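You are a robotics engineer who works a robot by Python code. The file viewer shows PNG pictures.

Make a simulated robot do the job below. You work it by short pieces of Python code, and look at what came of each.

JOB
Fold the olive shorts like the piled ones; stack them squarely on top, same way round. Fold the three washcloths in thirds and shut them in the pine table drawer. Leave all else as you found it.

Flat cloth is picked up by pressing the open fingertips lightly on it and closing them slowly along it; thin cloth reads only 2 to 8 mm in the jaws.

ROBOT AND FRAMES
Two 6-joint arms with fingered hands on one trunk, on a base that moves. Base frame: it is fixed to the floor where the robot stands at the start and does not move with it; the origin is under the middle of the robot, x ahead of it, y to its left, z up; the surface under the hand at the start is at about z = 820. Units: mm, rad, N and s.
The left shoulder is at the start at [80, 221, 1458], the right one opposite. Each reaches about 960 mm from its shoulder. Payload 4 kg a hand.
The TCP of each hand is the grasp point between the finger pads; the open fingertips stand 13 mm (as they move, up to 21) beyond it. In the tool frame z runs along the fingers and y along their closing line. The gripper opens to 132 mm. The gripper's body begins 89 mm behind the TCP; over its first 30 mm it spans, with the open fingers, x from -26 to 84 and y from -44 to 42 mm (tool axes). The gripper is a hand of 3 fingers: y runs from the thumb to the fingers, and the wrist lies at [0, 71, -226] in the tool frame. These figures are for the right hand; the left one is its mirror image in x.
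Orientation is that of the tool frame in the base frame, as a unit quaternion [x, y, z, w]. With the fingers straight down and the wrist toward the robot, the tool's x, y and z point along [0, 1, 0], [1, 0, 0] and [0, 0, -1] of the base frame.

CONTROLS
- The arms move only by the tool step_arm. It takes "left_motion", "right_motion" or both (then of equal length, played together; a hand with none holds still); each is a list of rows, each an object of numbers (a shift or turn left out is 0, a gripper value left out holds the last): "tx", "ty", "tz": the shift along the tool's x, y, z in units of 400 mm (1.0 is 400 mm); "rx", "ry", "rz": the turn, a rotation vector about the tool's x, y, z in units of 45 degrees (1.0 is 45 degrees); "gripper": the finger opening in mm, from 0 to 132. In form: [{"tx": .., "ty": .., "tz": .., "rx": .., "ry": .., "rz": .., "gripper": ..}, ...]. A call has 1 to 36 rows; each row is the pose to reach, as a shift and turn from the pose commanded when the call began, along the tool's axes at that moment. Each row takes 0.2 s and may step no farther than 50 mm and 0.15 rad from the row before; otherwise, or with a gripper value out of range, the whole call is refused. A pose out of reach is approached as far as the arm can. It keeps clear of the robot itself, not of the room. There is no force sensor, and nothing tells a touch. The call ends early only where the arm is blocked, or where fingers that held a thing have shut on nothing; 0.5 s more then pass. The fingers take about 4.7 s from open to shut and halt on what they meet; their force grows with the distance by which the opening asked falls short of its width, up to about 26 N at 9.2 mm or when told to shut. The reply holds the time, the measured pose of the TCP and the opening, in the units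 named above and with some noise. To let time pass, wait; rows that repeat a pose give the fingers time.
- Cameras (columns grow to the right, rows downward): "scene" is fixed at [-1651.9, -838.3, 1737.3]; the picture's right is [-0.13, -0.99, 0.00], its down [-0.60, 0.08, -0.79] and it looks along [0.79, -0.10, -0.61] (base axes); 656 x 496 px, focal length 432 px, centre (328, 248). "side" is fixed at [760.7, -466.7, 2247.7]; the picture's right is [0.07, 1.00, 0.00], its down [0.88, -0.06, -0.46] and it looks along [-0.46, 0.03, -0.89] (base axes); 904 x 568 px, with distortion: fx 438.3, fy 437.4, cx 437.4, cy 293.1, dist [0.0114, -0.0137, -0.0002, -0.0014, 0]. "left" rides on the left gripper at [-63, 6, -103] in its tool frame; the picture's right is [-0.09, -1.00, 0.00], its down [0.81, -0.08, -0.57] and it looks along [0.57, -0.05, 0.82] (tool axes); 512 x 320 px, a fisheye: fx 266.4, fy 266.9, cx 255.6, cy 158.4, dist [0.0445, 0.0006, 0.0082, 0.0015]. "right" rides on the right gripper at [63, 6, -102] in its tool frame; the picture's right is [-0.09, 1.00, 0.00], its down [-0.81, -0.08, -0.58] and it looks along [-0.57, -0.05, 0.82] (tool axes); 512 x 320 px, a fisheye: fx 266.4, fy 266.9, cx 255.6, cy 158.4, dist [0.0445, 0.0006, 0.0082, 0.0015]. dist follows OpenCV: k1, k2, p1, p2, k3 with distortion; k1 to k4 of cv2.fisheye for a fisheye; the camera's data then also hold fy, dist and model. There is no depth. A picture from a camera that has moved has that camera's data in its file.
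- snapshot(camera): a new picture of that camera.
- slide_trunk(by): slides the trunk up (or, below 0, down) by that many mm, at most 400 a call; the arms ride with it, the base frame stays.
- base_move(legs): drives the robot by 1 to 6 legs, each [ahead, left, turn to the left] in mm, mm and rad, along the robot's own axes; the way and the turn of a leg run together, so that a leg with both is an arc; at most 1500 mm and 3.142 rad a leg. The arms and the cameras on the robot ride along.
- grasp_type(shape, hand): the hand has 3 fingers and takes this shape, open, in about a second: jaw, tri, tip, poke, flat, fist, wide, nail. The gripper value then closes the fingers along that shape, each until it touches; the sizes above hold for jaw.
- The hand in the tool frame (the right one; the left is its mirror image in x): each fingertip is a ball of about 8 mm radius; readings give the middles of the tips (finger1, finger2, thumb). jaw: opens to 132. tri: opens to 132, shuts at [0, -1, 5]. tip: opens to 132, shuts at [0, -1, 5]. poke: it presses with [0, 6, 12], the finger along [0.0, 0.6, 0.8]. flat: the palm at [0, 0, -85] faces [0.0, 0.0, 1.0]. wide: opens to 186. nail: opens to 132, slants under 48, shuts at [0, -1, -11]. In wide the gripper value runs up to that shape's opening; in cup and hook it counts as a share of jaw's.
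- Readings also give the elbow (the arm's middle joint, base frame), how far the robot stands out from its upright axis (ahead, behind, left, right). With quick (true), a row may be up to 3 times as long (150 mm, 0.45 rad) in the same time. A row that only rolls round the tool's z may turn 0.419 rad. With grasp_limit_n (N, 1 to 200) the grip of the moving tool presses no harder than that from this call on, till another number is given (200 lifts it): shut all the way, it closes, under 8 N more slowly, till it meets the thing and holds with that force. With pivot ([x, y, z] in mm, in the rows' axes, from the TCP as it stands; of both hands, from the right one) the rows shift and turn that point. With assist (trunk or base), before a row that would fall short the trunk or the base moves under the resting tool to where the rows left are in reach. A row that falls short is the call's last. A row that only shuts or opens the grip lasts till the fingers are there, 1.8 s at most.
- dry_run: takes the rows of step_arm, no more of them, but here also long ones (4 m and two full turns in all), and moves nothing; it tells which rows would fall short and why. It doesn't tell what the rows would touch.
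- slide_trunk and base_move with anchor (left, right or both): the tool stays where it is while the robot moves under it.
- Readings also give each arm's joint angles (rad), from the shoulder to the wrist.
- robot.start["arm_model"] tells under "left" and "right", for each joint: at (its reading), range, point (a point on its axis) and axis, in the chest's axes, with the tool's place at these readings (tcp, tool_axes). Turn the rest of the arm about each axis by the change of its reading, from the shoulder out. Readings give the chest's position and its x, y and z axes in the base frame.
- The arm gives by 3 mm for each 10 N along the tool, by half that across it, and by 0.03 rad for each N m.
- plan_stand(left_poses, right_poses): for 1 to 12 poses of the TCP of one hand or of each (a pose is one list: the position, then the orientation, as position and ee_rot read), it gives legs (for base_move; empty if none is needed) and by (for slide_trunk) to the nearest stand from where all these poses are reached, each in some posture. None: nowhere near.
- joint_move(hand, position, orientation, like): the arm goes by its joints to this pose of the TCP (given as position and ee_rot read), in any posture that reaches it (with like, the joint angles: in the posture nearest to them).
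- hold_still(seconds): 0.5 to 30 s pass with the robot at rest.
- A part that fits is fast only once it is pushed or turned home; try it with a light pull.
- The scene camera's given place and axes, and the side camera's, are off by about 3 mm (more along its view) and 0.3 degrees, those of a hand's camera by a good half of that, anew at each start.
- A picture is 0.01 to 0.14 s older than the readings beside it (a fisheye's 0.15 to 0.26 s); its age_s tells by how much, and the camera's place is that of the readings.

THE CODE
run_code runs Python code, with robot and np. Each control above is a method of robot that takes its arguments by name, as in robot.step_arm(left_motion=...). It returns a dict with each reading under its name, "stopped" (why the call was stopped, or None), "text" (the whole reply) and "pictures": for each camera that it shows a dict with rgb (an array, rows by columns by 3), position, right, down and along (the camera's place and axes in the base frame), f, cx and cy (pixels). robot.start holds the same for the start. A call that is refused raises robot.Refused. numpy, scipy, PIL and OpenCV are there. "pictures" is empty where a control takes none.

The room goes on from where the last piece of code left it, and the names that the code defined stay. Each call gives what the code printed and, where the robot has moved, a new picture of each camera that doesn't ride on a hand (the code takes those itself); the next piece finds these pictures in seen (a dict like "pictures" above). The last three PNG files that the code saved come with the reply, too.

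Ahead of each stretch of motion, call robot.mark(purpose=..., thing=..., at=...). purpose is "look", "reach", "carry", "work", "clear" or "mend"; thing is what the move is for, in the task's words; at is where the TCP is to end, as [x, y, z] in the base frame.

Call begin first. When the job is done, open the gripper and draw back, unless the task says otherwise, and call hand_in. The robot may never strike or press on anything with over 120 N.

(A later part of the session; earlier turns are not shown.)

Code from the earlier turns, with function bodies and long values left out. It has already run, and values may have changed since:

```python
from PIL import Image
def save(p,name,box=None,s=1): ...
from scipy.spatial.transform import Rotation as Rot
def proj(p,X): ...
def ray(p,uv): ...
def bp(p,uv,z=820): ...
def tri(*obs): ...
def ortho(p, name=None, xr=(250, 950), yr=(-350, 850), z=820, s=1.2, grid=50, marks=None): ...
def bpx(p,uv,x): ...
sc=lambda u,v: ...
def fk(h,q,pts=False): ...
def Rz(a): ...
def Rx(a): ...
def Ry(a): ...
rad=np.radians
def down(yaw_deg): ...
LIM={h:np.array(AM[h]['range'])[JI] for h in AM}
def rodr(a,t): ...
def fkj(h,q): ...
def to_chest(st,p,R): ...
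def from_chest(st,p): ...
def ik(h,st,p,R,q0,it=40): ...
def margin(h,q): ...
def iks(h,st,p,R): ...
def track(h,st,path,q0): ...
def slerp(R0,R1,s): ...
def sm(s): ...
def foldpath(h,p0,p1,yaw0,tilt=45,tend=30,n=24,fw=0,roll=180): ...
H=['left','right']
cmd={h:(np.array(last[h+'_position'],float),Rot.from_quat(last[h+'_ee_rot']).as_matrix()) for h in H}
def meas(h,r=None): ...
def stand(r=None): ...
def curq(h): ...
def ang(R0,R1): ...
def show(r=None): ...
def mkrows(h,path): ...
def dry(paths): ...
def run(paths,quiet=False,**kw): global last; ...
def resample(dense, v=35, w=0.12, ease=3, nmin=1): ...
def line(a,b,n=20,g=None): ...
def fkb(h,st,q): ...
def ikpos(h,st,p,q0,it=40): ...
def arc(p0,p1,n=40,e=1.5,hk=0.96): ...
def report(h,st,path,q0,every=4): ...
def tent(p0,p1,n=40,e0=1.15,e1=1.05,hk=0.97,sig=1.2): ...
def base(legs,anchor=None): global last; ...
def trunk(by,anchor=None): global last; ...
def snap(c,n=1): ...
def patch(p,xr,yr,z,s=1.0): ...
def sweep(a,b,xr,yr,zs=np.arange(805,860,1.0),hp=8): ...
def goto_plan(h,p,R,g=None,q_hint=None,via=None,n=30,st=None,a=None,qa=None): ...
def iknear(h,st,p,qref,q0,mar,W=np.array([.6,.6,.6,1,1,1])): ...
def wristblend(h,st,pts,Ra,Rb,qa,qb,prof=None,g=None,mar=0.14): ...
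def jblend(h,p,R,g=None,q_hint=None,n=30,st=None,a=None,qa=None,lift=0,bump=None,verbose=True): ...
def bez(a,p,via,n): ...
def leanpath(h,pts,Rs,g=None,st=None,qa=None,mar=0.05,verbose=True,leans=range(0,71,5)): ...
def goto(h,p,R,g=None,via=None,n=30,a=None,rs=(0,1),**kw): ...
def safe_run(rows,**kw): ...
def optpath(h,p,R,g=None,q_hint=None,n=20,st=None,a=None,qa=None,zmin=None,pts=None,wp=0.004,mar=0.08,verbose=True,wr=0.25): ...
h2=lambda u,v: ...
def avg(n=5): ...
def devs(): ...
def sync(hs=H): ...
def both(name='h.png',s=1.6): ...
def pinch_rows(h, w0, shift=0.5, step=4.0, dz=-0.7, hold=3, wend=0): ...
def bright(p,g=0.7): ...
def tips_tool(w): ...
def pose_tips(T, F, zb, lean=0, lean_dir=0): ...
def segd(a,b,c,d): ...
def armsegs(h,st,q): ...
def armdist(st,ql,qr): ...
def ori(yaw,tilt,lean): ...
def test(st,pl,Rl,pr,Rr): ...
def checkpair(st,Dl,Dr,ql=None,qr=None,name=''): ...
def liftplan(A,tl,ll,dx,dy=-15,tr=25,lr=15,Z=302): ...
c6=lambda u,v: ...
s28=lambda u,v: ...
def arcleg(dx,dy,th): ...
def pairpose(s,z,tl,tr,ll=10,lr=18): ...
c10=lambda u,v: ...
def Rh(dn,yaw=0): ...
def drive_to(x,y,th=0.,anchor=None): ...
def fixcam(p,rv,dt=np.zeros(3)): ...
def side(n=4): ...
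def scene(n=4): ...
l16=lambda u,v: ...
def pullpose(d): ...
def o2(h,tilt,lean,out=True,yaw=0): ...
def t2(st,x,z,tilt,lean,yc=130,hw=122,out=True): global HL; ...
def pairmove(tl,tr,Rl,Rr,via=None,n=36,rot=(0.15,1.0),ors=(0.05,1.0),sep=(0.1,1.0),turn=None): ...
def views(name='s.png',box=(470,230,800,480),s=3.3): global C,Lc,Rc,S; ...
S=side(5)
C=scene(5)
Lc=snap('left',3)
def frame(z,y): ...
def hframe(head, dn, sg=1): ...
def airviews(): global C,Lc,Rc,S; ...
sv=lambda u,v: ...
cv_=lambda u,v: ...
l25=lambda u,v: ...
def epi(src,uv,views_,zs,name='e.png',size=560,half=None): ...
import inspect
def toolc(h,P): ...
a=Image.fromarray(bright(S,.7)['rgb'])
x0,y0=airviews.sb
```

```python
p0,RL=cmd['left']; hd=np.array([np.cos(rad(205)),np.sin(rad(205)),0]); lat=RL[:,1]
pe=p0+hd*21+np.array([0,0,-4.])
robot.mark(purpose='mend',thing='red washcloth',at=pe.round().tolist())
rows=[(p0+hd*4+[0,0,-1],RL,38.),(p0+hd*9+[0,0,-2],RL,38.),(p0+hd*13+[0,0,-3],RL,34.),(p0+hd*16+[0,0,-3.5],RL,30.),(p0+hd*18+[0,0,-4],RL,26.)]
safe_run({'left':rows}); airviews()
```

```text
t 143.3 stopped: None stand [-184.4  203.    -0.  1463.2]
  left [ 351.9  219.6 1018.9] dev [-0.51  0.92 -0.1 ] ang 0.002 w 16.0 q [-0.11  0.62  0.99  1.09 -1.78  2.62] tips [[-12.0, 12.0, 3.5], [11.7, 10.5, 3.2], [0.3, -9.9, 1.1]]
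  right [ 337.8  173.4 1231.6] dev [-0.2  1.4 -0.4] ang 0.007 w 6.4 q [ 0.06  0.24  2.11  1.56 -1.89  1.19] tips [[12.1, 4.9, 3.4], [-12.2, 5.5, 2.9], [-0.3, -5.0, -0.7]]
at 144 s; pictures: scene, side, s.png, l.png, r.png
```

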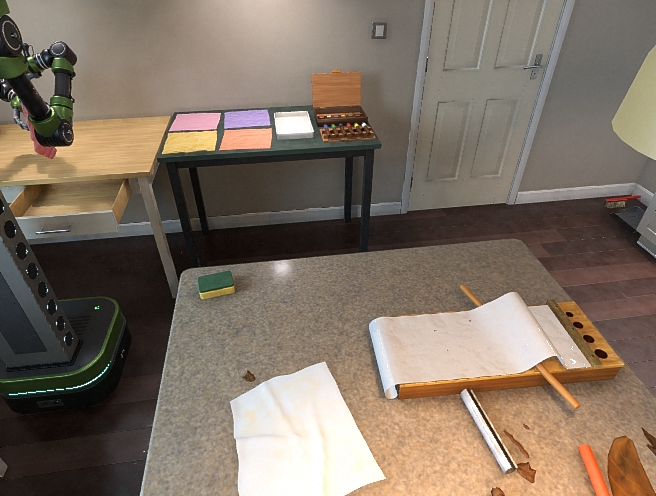

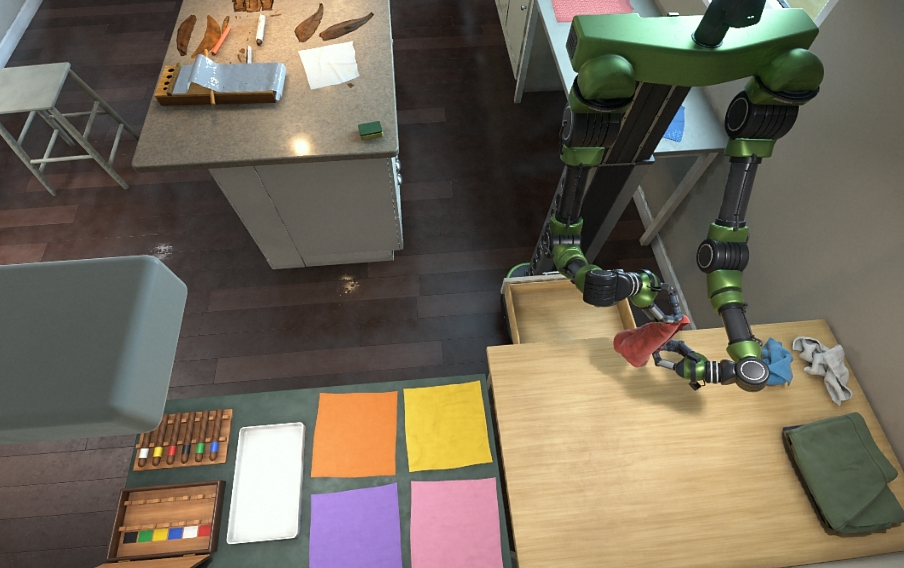

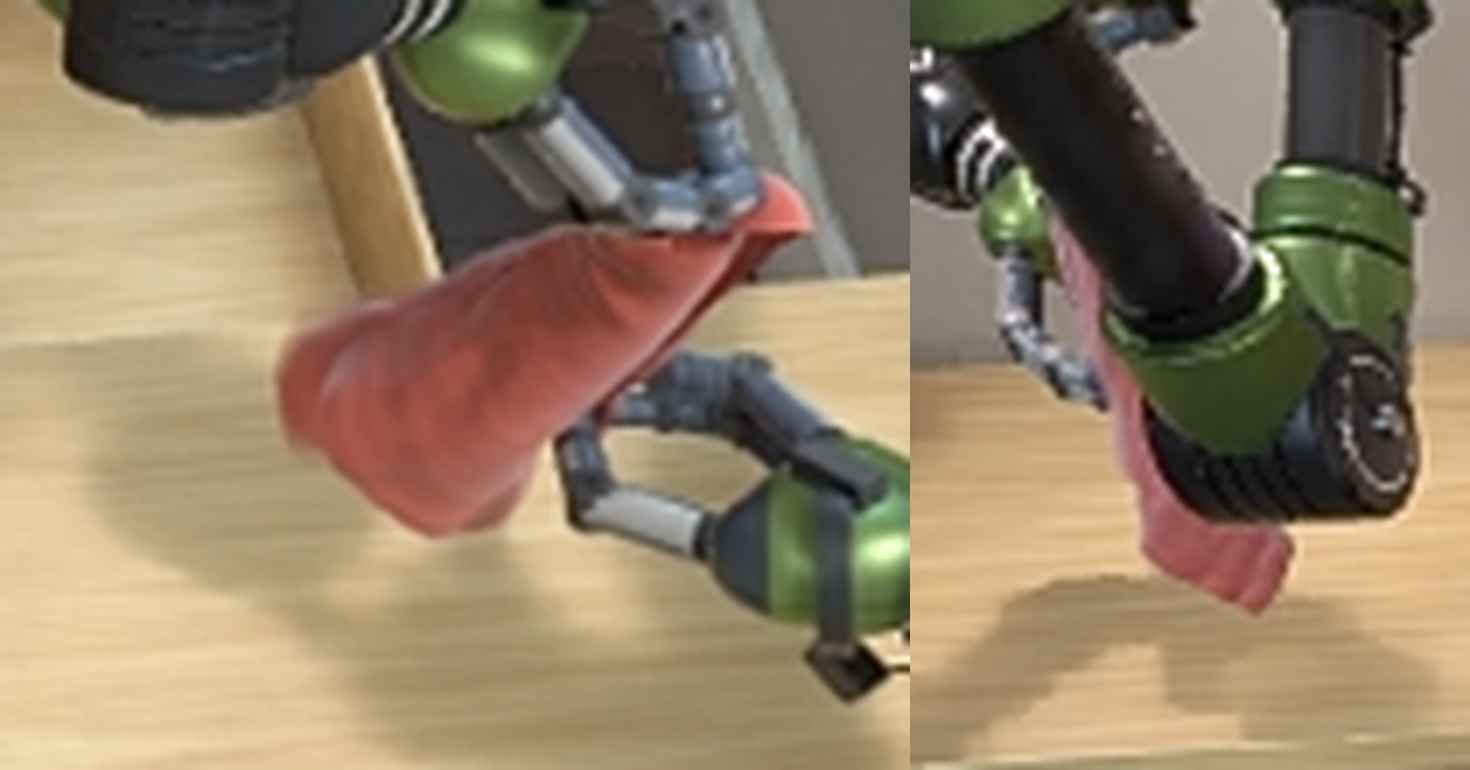

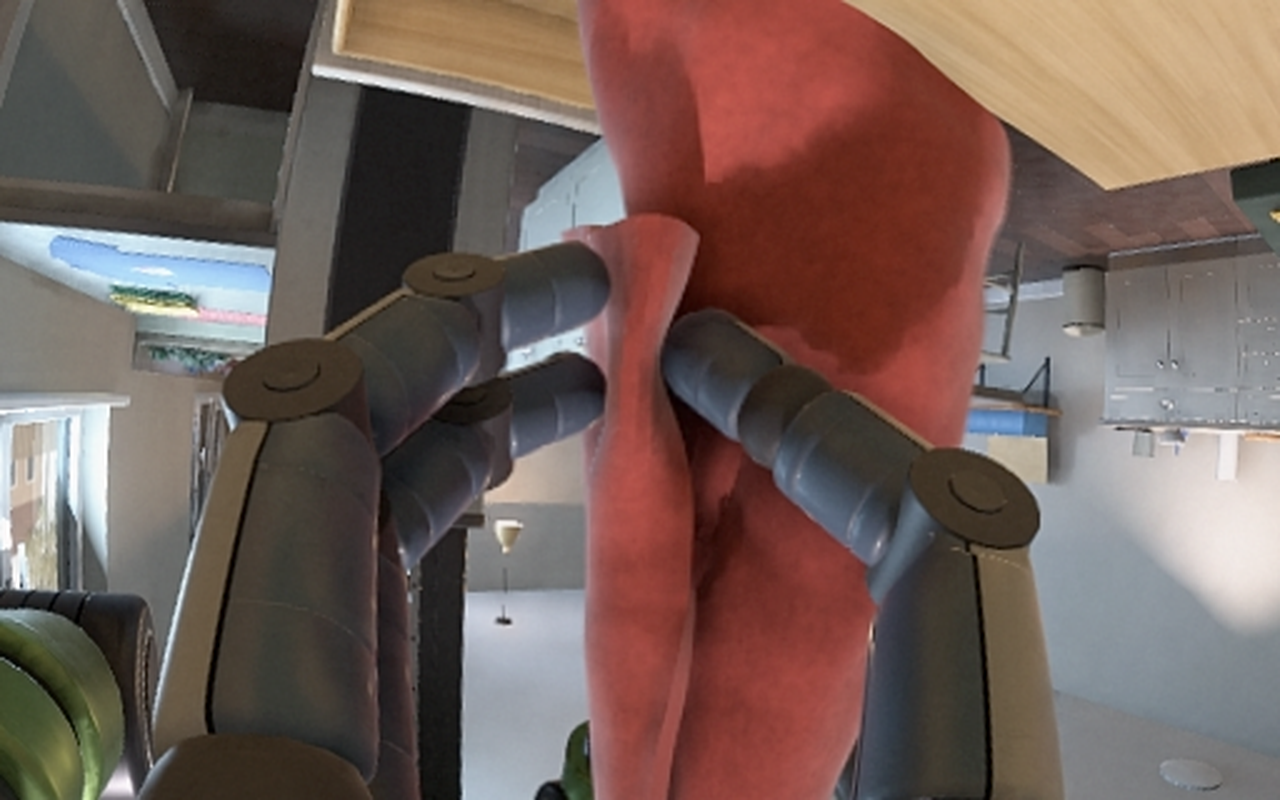

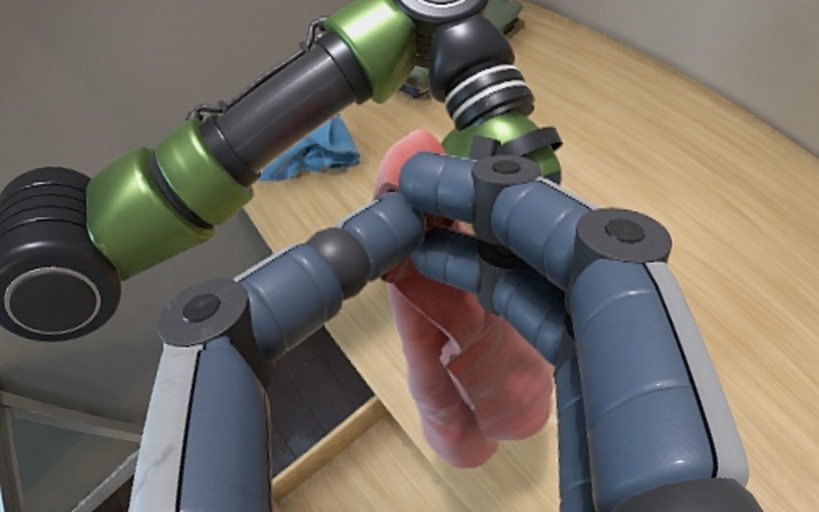

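```python
p1,RL=cmd['left']
rows=[(p1+hd*1.5,RL,12.),(p1+hd*2,RL,6.),(p1+hd*2,RL,0.),(p1+hd*2,RL,0.),(p1+hd*2,RL,0.)]
safe_run({'left':rows}); airviews()
```

```text
t 147.9 stopped: None stand [-184.4  203.    -0.  1463.2]
  left [ 350.1  218.8 1019.1] dev [-0.5   0.96  0.1 ] ang 0.002 w 6.2 q [-0.11  0.61  1.01  1.09 -1.78  2.63] tips [[-11.8, 8.7, 3.9], [12.3, 6.8, 3.0], [0.3, -5.8, 2.0]]
  right [ 337.8  173.4 1231.6] dev [-0.2  1.4 -0.4] ang 0.007 w 6.4 q [ 0.06  0.24  2.11  1.56 -1.89  1.19] tips [[12.1, 4.9, 3.4], [-12.2, 5.5, 2.9], [-0.3, -5.0, -0.7]]
at 149 s; pictures: scene, side, s.png, l.png, r.png
```

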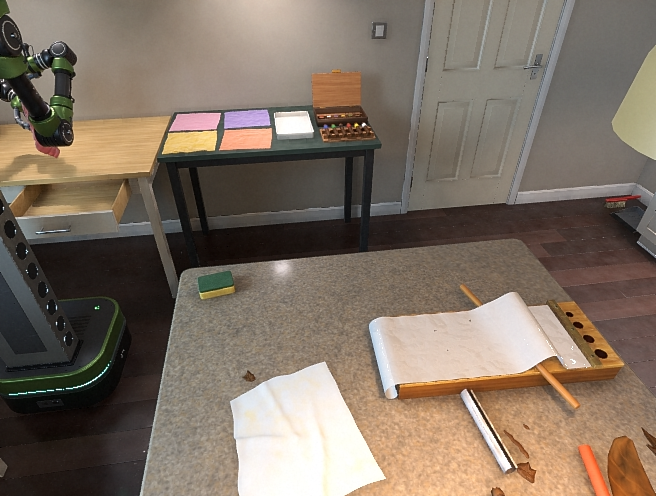

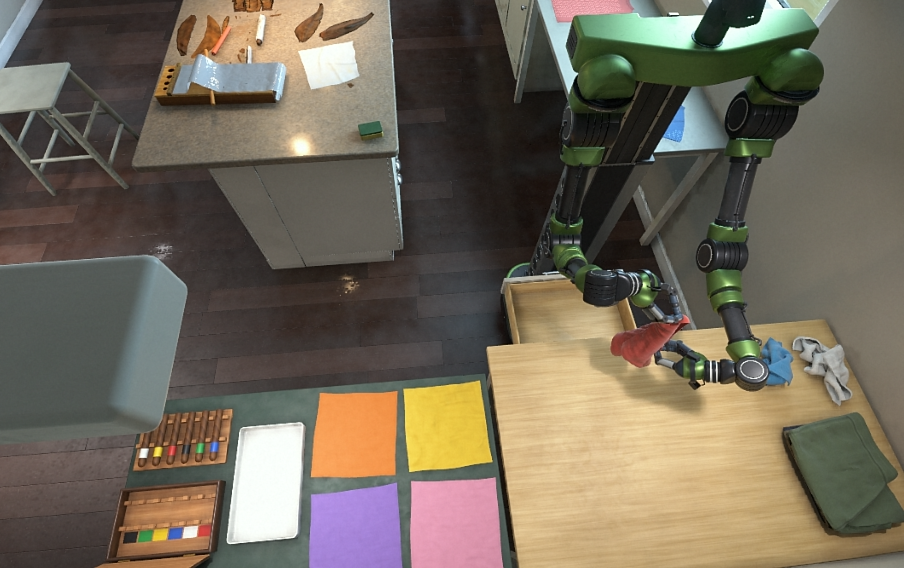

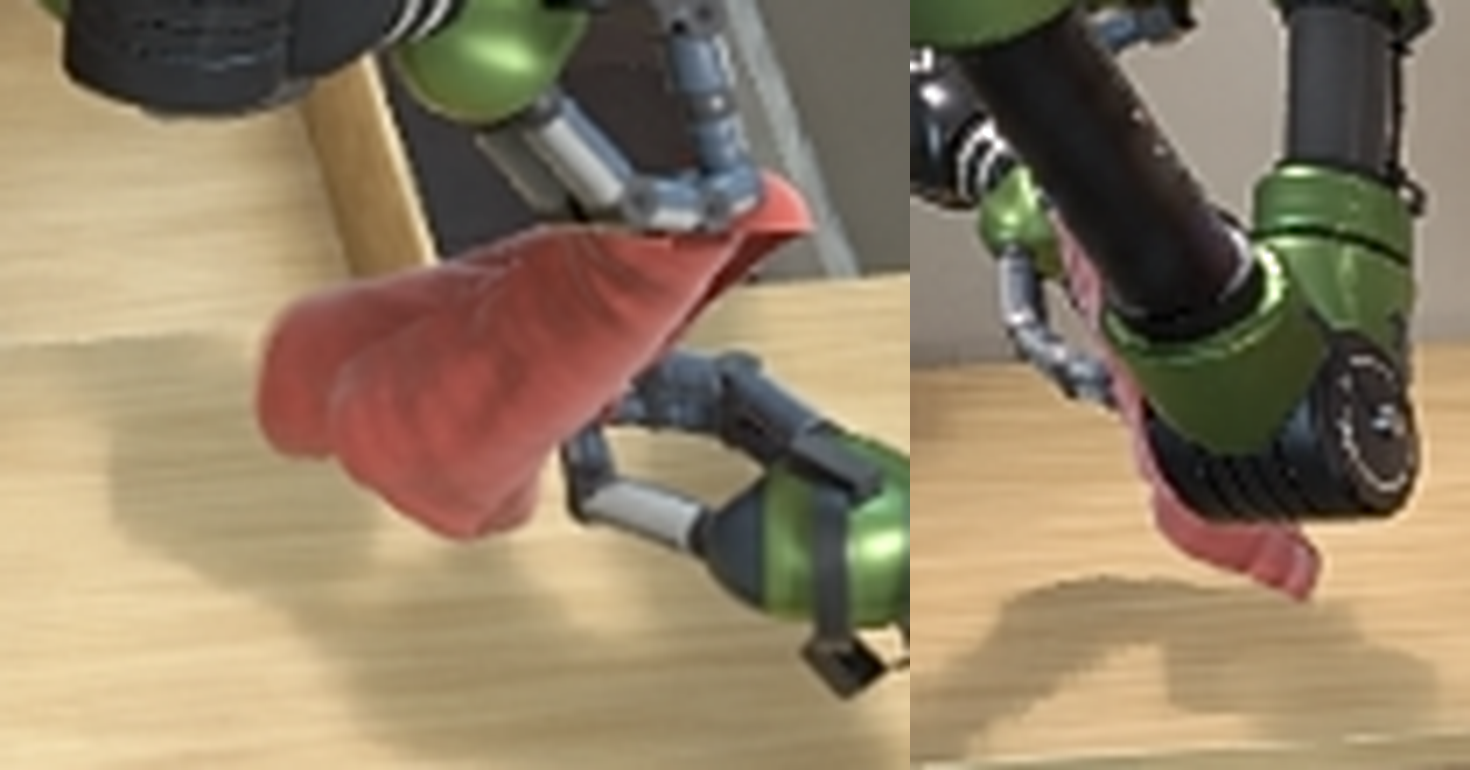

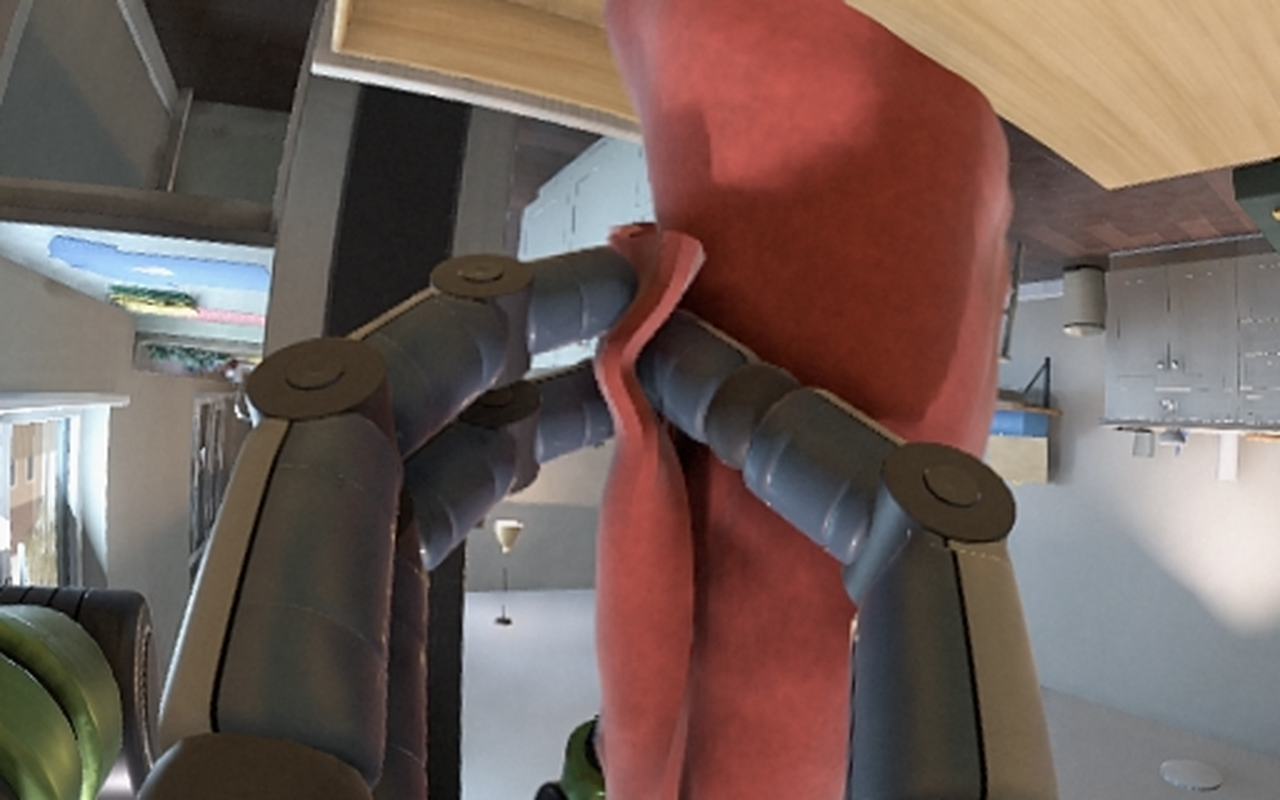

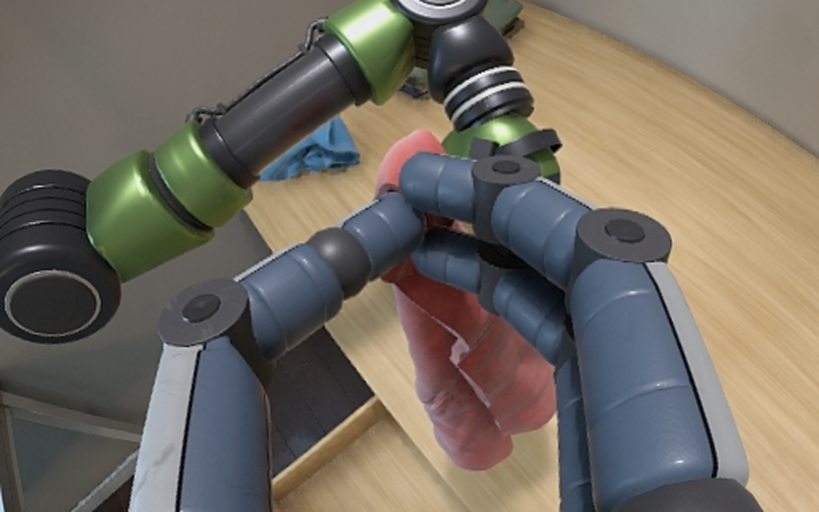

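```python
show(); st=stand(); print(st)
print('sep',np.linalg.norm(cmd['left'][0]-cmd['right'][0]))
```

```text
t 147.9 stopped: None stand [-184.4  203.    -0.  1463.2]
  left [ 350.1  218.8 1019.1] dev [-0.5   0.96  0.1 ] ang 0.002 w 6.2 q [-0.11  0.61  1.01  1.09 -1.78  2.63] tips [[-11.8, 8.7, 3.9], [12.3, 6.8, 3.0], [0.3, -5.8, 2.0]]
  right [ 337.8  173.4 1231.6] dev [-0.2  1.4 -0.4] ang 0.007 w 6.4 q [ 0.06  0.24  2.11  1.56 -1.89  1.19] tips [[12.1, 4.9, 3.4], [-12.2, 5.5, 2.9], [-0.3, -5.0, -0.7]]
(-184.4, 203.0, -0.004, 1463.2)
sep 218.23979198359476
at 149 s; pictures: none, as the robot has not moved
```

```python
def og(h,head,tilt,lean):
    sg=1 if h=='right' else -1
    return Ry(-rad(lean))@Rx(sg*rad(tilt))@down(-sg*head)
yc=110
for h,sg in (('left',1),('right',-1)):
    for head in (90,120,135,160,180):
        for tilt in (10,25):
            q=curq(h); out=[]
            q,e=ik(h,st,np.array([480,yc+sg*108,1110.]),og(h,90,25,42),q,it=100)
            for (x,z,ln) in ((500,1110,42),(390,985,28),(290,895,15),(365,838,0)):
                q,e=ik(h,st,np.array([x,yc+sg*108,z],float),og(h,head,tilt,ln),q,it=100)
                out.append('%s e%.2f'%(np.round(q[3:],2),e))
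            print(h,head,tilt,' | '.join(out))
print(LIM)
```

```text
left 90 10 [ 0.75 -1.33  1.55] e0.00 | [ 0.77 -1.31  1.62] e0.00 | [ 0.8  -1.29  1.67] e0.00 | [ 0.87 -1.37  1.65] e0.00
left 90 25 [ 1.1  -1.38  1.36] e0.00 | [ 1.11 -1.37  1.4 ] e0.00 | [ 1.13 -1.36  1.44] e0.00 | [ 1.15 -1.41  1.45] e0.00
left 120 10 [ 0.66 -0.96  1.99] e0.00 | [ 0.65 -0.94  2.08] e0.00 | [ 0.65 -0.92  2.17] e0.00 | [ 0.74 -1.05  2.15] e0.00
left 120 25 [ 1.1  -1.02  1.75] e0.00 | [ 1.1 -1.   1.8] e0.00 | [ 1.1  -0.98  1.85] e0.00 | [ 1.1  -1.07  1.93] e0.00
left 135 10 [ 0.52 -0.79  2.29] e0.00 | [ 0.48 -0.78  2.4 ] e0.00 | [ 0.46 -0.77  2.52] e0.00 | [ 0.58 -0.92  2.47] e0.00
left 135 25 [ 1.02 -0.83  2.  ] e0.00 | [ 1.   -0.81  2.07] e0.00 | [ 0.99 -0.79  2.14] e0.00 | [ 0.98 -0.92  2.23] e0.00
left 160 10 [ 0.04 -0.62  3.  ] e0.00 | [-0.04 -0.65  3.  ] e0.17 | [-0.07 -0.7   3.  ] e0.33 | [ 0.18 -0.82  3.  ] e0.13
left 160 25 [ 0.66 -0.59  2.62] e0.00 | [ 0.59 -0.57  2.75] e0.00 | [ 0.53 -0.57  2.88] e0.00 | [ 0.6  -0.74  2.88] e0.00
left 180 10 [-0.41 -0.71  3.  ] e0.65 | [-0.44 -0.8   3.  ] e0.79 | [-0.43 -0.89  3.  ] e0.91 | [-0.16 -0.91  3.  ] e0.68
left 180 25 [ 0.14 -0.56  3.  ] e0.35 | [ 0.06 -0.6   3.  ] e0.51 | [ 0.01 -0.65  3.  ] e0.65 | [ 0.21 -0.78  3.  ] e0.50
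right 90 10 [ 0.98 -1.58  1.34] e0.00 | [ 0.95 -1.64  1.33] e0.00 | [ 0.91 -1.7   1.33] e0.00 | [ 0.86 -1.67  1.4 ] e0.00
right 90 25 [ 1.27 -1.68  1.21] e0.00 | [ 1.22 -1.76  1.22] e0.00 | [ 1.15 -1.83  1.22] e0.00 | [ 1.08 -1.74  1.26] e0.00
right 120 10 [ 1.   -1.23  1.72] e0.00 | [ 0.97 -1.29  1.72] e0.00 | [ 0.93 -1.35  1.71] e0.00 | [ 0.84 -1.36  1.84] e0.00
right 120 25 [ 1.32 -1.35  1.6 ] e0.00 | [ 1.27 -1.43  1.61] e0.00 | [ 1.2  -1.51  1.61] e0.00 | [ 1.1  -1.44  1.72] e0.00
right 135 10 [ 0.94 -1.05  1.94] e0.00 | [ 0.92 -1.1   1.94] e0.00 | [ 0.88 -1.16  1.93] e0.00 | [ 0.76 -1.2   2.09] e0.00
right 135 25 [ 1.29 -1.17  1.81] e0.00 | [ 1.24 -1.25  1.82] e0.00 | [ 1.17 -1.33  1.82] e0.00 | [ 1.05 -1.28  1.96] e0.00
right 160 10 [ 0.69 -0.78  2.44] e0.00 | [ 0.67 -0.82  2.43] e0.00 | [ 0.65 -0.87  2.43] e0.00 | [ 0.51 -0.99  2.59] e0.00
right 160 25 [ 1.12 -0.89  2.25] e0.00 | [ 1.08 -0.97  2.25] e0.00 | [ 1.02 -1.04  2.25] e0.00 | [ 0.85 -1.05  2.45] e0.00
right 180 10 [ 0.29 -0.67  3.  ] e0.01 | [ 0.29 -0.7   3.  ] e0.01 | [ 0.28 -0.74  3.  ] e0.00 | [ 0.21 -0.91  3.  ] e0.09
right 180 25 [ 0.81 -0.74  2.75] e0.00 | [ 0.79 -0.8   2.73] e0.00 | [ 0.76 -0.86  2.71] e0.00 | [ 0.57 -0.94  2.92] e0.00
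{'left': array([[-1.87,  1.87],
       [-1.15,  2.16],
       [ 0.03,  2.57],
       [-2.86,  2.86],
       [-2.01,  2.01],
       [-3.  ,  3.  ]]), 'right': array([[-1.87,  1.87],
       [-1.15,  2.16],
       [ 0.03,  2.57],
       [-2.86,  2.86],
       [-2.01,  2.01],
       [-3.  ,  3.  ]])}
at 149 s; pictures: none, as the robot has not moved
```

```python
def spread(tl,tr,Rl,Rr,via=None,n=40,dip=8,rot=(0,1),orl=(0.05,1),orr=(0.05,1)):
    a,b=cmd['left'][0],cmd['right'][0]; tl=np.array(tl,float); tr=np.array(tr,float)
    M=bez((a+b)/2,(tl+tr)/2,via,n); v0=(a-b)/2; v1=(tl-tr)/2; r0,r1=np.linalg.norm(v0),np.linalg.norm(v1)
    ax=np.cross(v0,v1); an=np.arctan2(np.linalg.norm(ax),v0@v1); ax/=np.linalg.norm(ax)
    D={h:[] for h in H}; f=lambda s,r:np.clip((s-r[0])/(r[1]-r[0]),0,1)
    for s,m in zip(np.linspace(0,1,n+1),M):
        v=Rot.from_rotvec(ax*an*f(s,rot)).as_matrix()@v0/r0*(r0+(r1-r0)*s-dip*np.sin(np.pi*s)**0.6 if 0<s<1 else r0+(r1-r0)*s)
        D['left'].append((m+v,slerp(cmd['left'][1],Rl,f(s,orl)),None)); D['right'].append((m-v,slerp(cmd['right'][1],Rr,f(s,orr)),None))
    return D
yc=110; hs=106
tl=[500,yc+hs,1105]; tr=[500,yc-hs,1105]
D=spread(tl,tr,og('left',138,18,40),og('right',130,15,42),via=[400,160,1135],dip=6)
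ql,qr,ok=checkpair(st,D['left'],D['right'])
rows=resample(D,v=28,w=0.10); print(len(rows['left']),ql,qr)
if ok:
    robot.mark(purpose='carry',thing='red washcloth',at=tl)
    safe_run(rows); airviews()
```

```text
errL 0.001 errR 0.001 marL [1.66 1.37 0.74 1.77 0.22 0.36] marR [1.64 1.32 0.45 1.28 0.1  1.2 ] dist 186
18 [-0.21  0.22  1.82  0.73 -0.79  2.23] [ 0.2   0.22  1.83  1.09 -1.13  1.81]
t 153.0 stopped: None stand [-184.4  203.    -0.  1463.2]
  left [ 499.4  216.2 1105. ] dev [-0.6  0.2  0. ] ang 0.006 w 5.6 q [-0.21  0.23  1.81  0.74 -0.79  2.22] tips [[-11.3, 7.4, 4.1], [11.8, 5.8, 2.9], [0.1, -5.6, 0.6]]
  right [ 499.9    4.9 1105.4] dev [-0.1  0.9  0.4] ang 0.005 w 5.6 q [ 0.2   0.22  1.82  1.09 -1.13  1.8 ] tips [[12.1, 4.9, 3.4], [-12.9, 6.7, 4.3], [-0.3, -5.0, -0.7]]
at 154 s; pictures: scene, side, s.png, l.png, r.png
```

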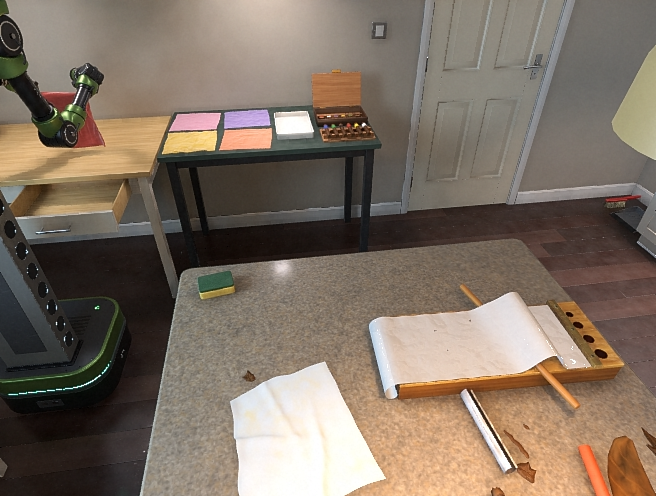

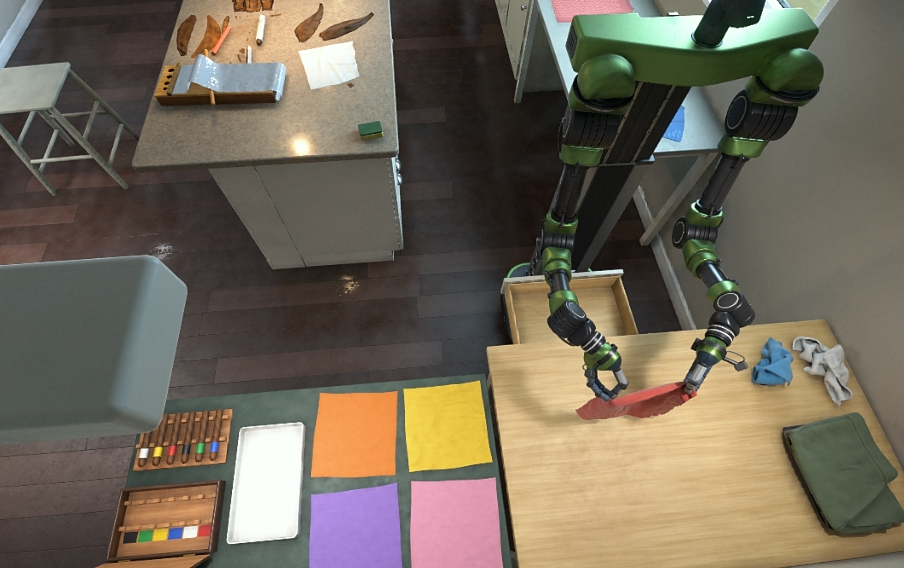

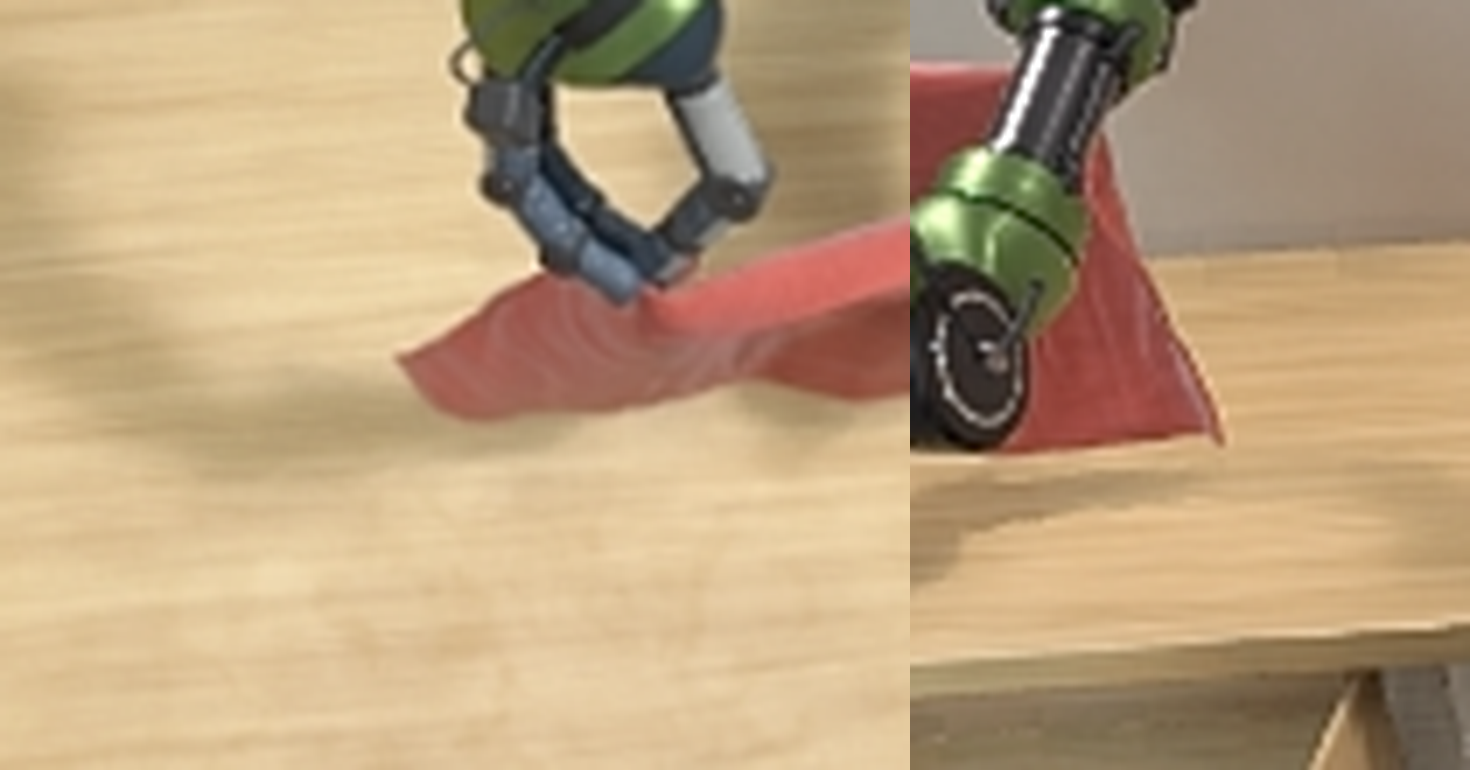

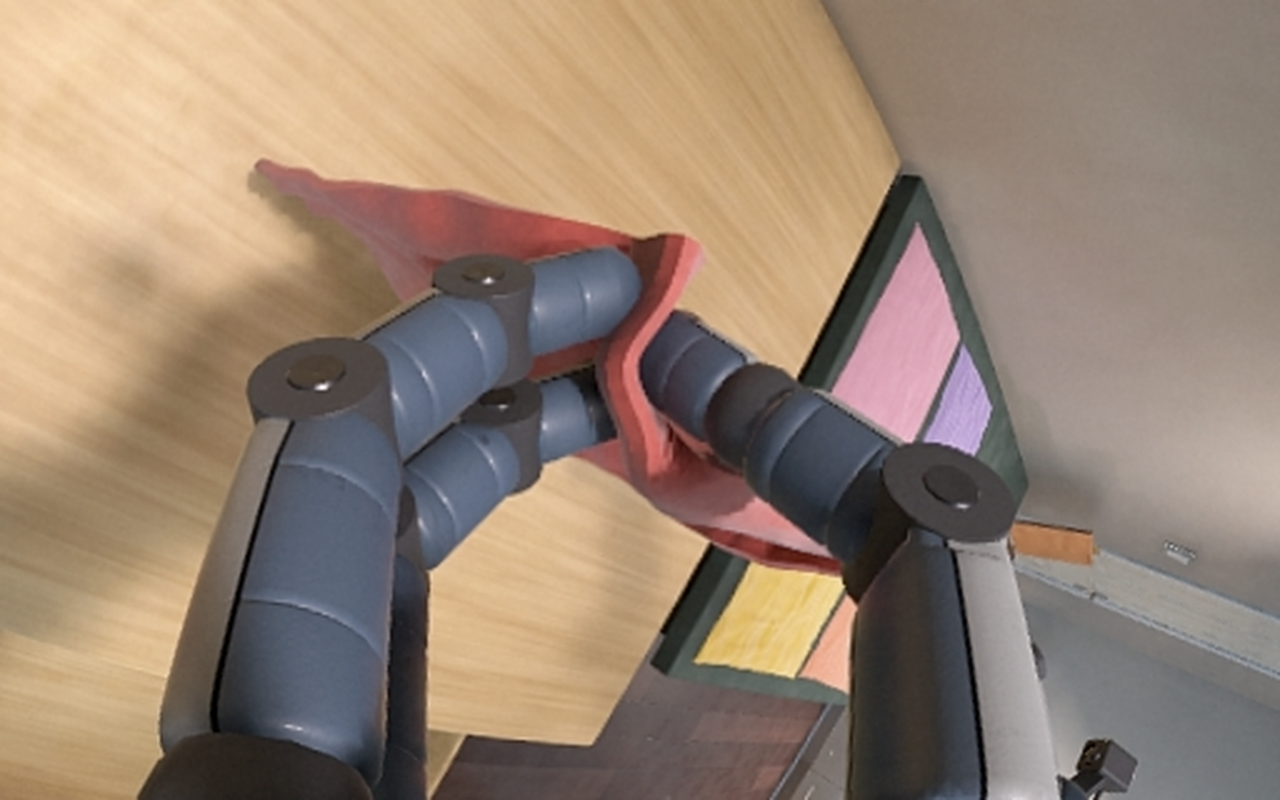

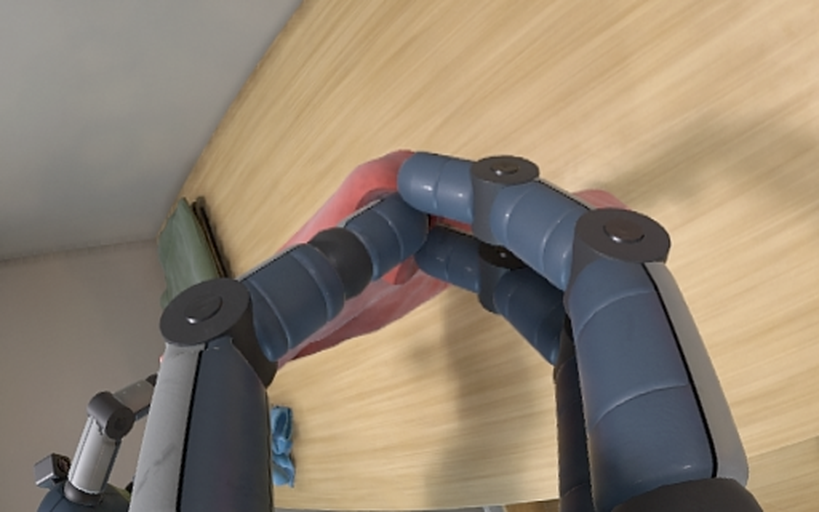

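```python
save(bright(S,.85),'s.png',(565,360,725,440),8); save(bright(C,.85),'c.png',(20,70,130,165),10)
X,e=tri((S,(airviews.sb[0]+397/7-.5,airviews.sb[1]+357/7-.5)),(C,(airviews.cb[0]+(1224-910)/7-.5,airviews.cb[1]+446/7-.5))); print(X,e)
epi(Lc,(257/2.5-.3,163/2.5-.3),[S,C],[820,840,860,880],'e.png')
```

```text
[476.99 -10.68 851.68] [0.08237232022463326, 0.0823723202245193]
[[524.0, 256.0, 820.0], [522.0, 258.0, 840.0], [519.0, 260.0, 860.0], [517.0, 263.0, 880.0]]
at 154 s; pictures: s.png, c.png, e.png
```

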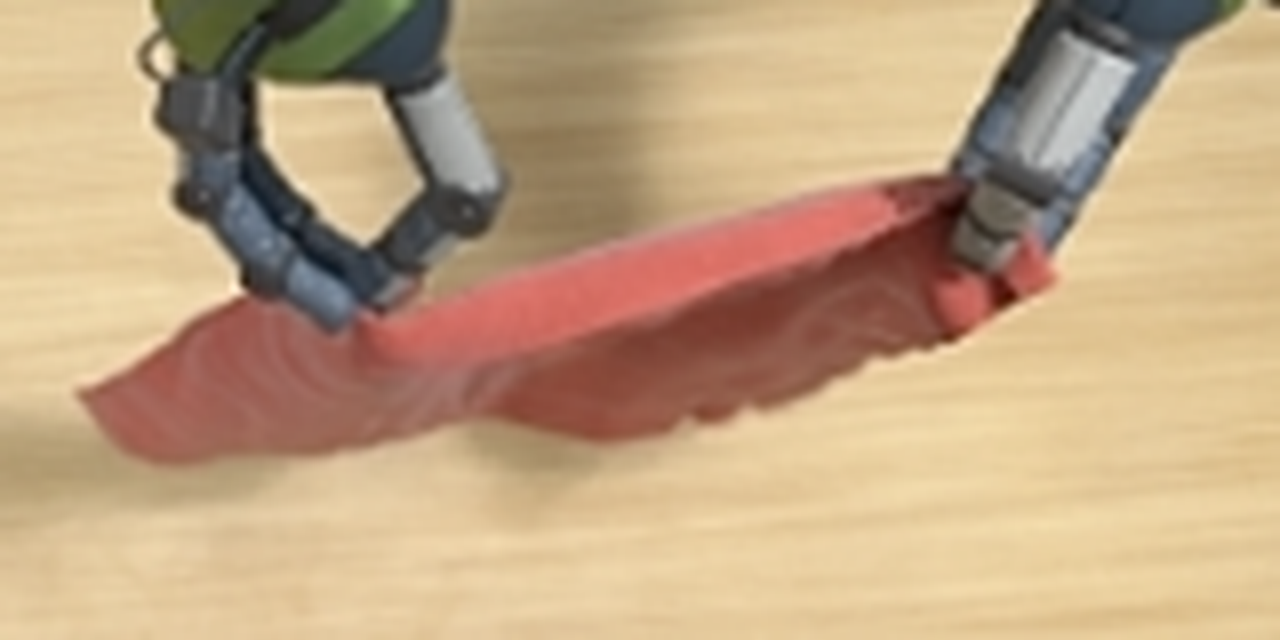

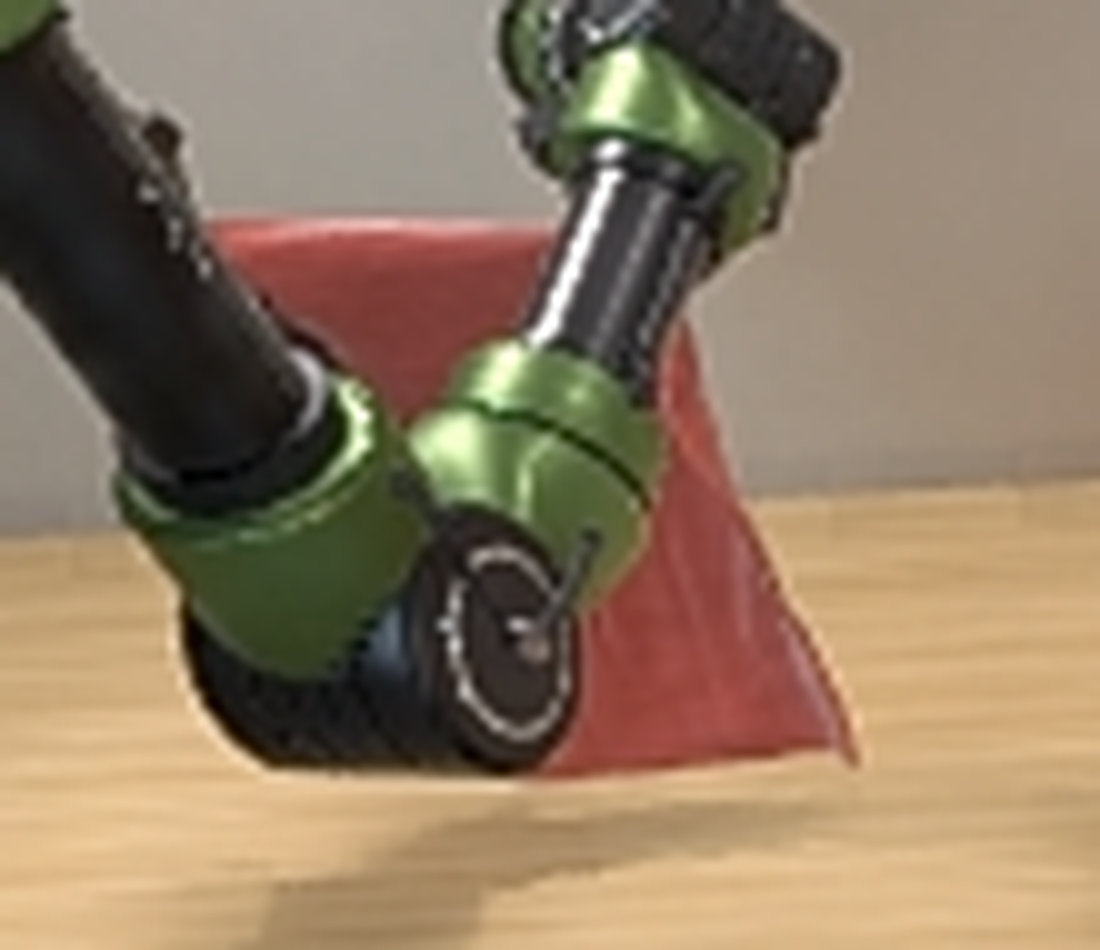

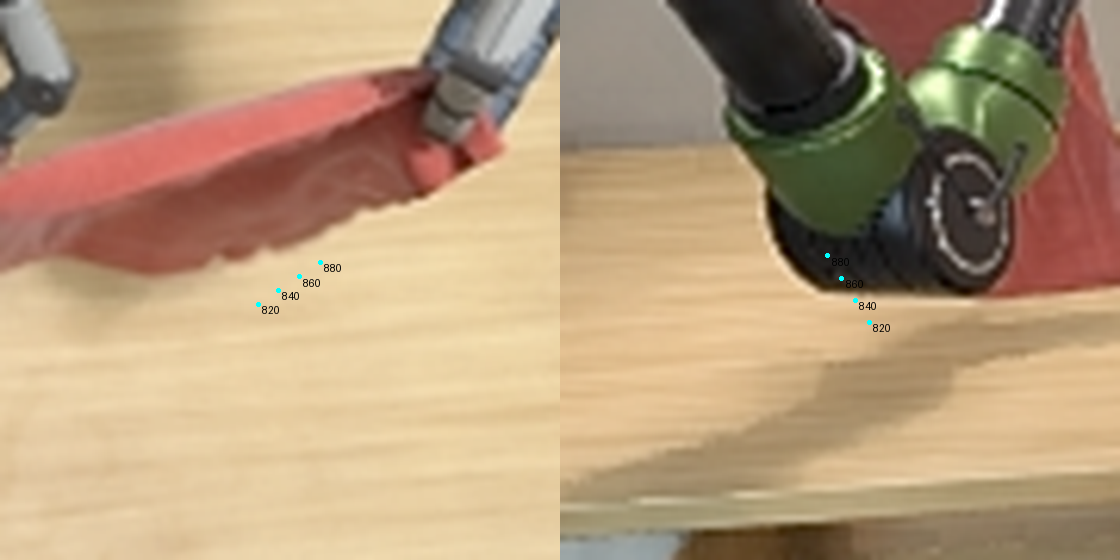

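```python
def spline(P,n=40):
    from scipy.interpolate import PchipInterpolator
    P=np.array(P,float); s=np.r_[0,np.cumsum(np.linalg.norm(np.diff(P[:,:2],axis=0),axis=1))]
    return PchipInterpolator(s,P,axis=0)(np.linspace(0,s[-1],n+1))
P=spline([(500,1105,41),(486,1088,39),(462,1070,37),(430,1046,34),(385,1002,28),(335,948,20)])
D={h:[(np.array([x,yc+sg*hs,z]),og(h,138 if sg>0 else 130,18 if sg>0 else 15,ln),None) for x,z,ln in P] for h,sg in (('left',1),('right',-1))}
for h in H: D[h][0]=(cmd[h][0],cmd[h][1],None)
ql,qr,ok=checkpair(st,D['left'],D['right'])
rows=resample(D,v=22,w=0.10); print(len(rows['left']))
if ok:
    robot.mark(purpose='work',thing='red washcloth',at=[335,yc+hs,948])
    safe_run(rows)
    S=side(5); C=scene(5); Lc=snap('left',3); Rc=snap('right',3)
    ortho(S,'o.png',(220,560),(-80,320),z=824,s=2.6); save(bright(Lc,.85),'l.png',None,1.8); save(bright(Rc,.85),'r.png',None,1.8)
```

```text
errL 0.000 errR 0.001 marL [1.59 1.02 0.63 2.12 1.22 0.59] marR [1.61 1.03 0.63 1.77 0.73 1.13] dist 212
13
t 157.1 stopped: None stand [-184.4  203.    -0.  1463.2]
  left [334.4 216.7 948.4] dev [-0.6  0.7  0.4] ang 0.007 w 5.6 q [-0.28 -0.12  1.9   0.67 -0.79  2.4 ] tips [[-11.3, 7.4, 4.1], [11.8, 5.8, 2.9], [0.1, -5.6, 0.6]]
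  right [334.8   4.8 947.8] dev [-0.2  0.8 -0.2] ang 0.002 w 5.3 q [ 0.26 -0.11  1.9   1.   -1.27  1.87] tips [[12.1, 4.9, 3.4], [-12.9, 6.7, 4.3], [0.2, -4.3, -0.4]]
at 157 s; pictures: scene, side, o.png, l.png, r.png
```

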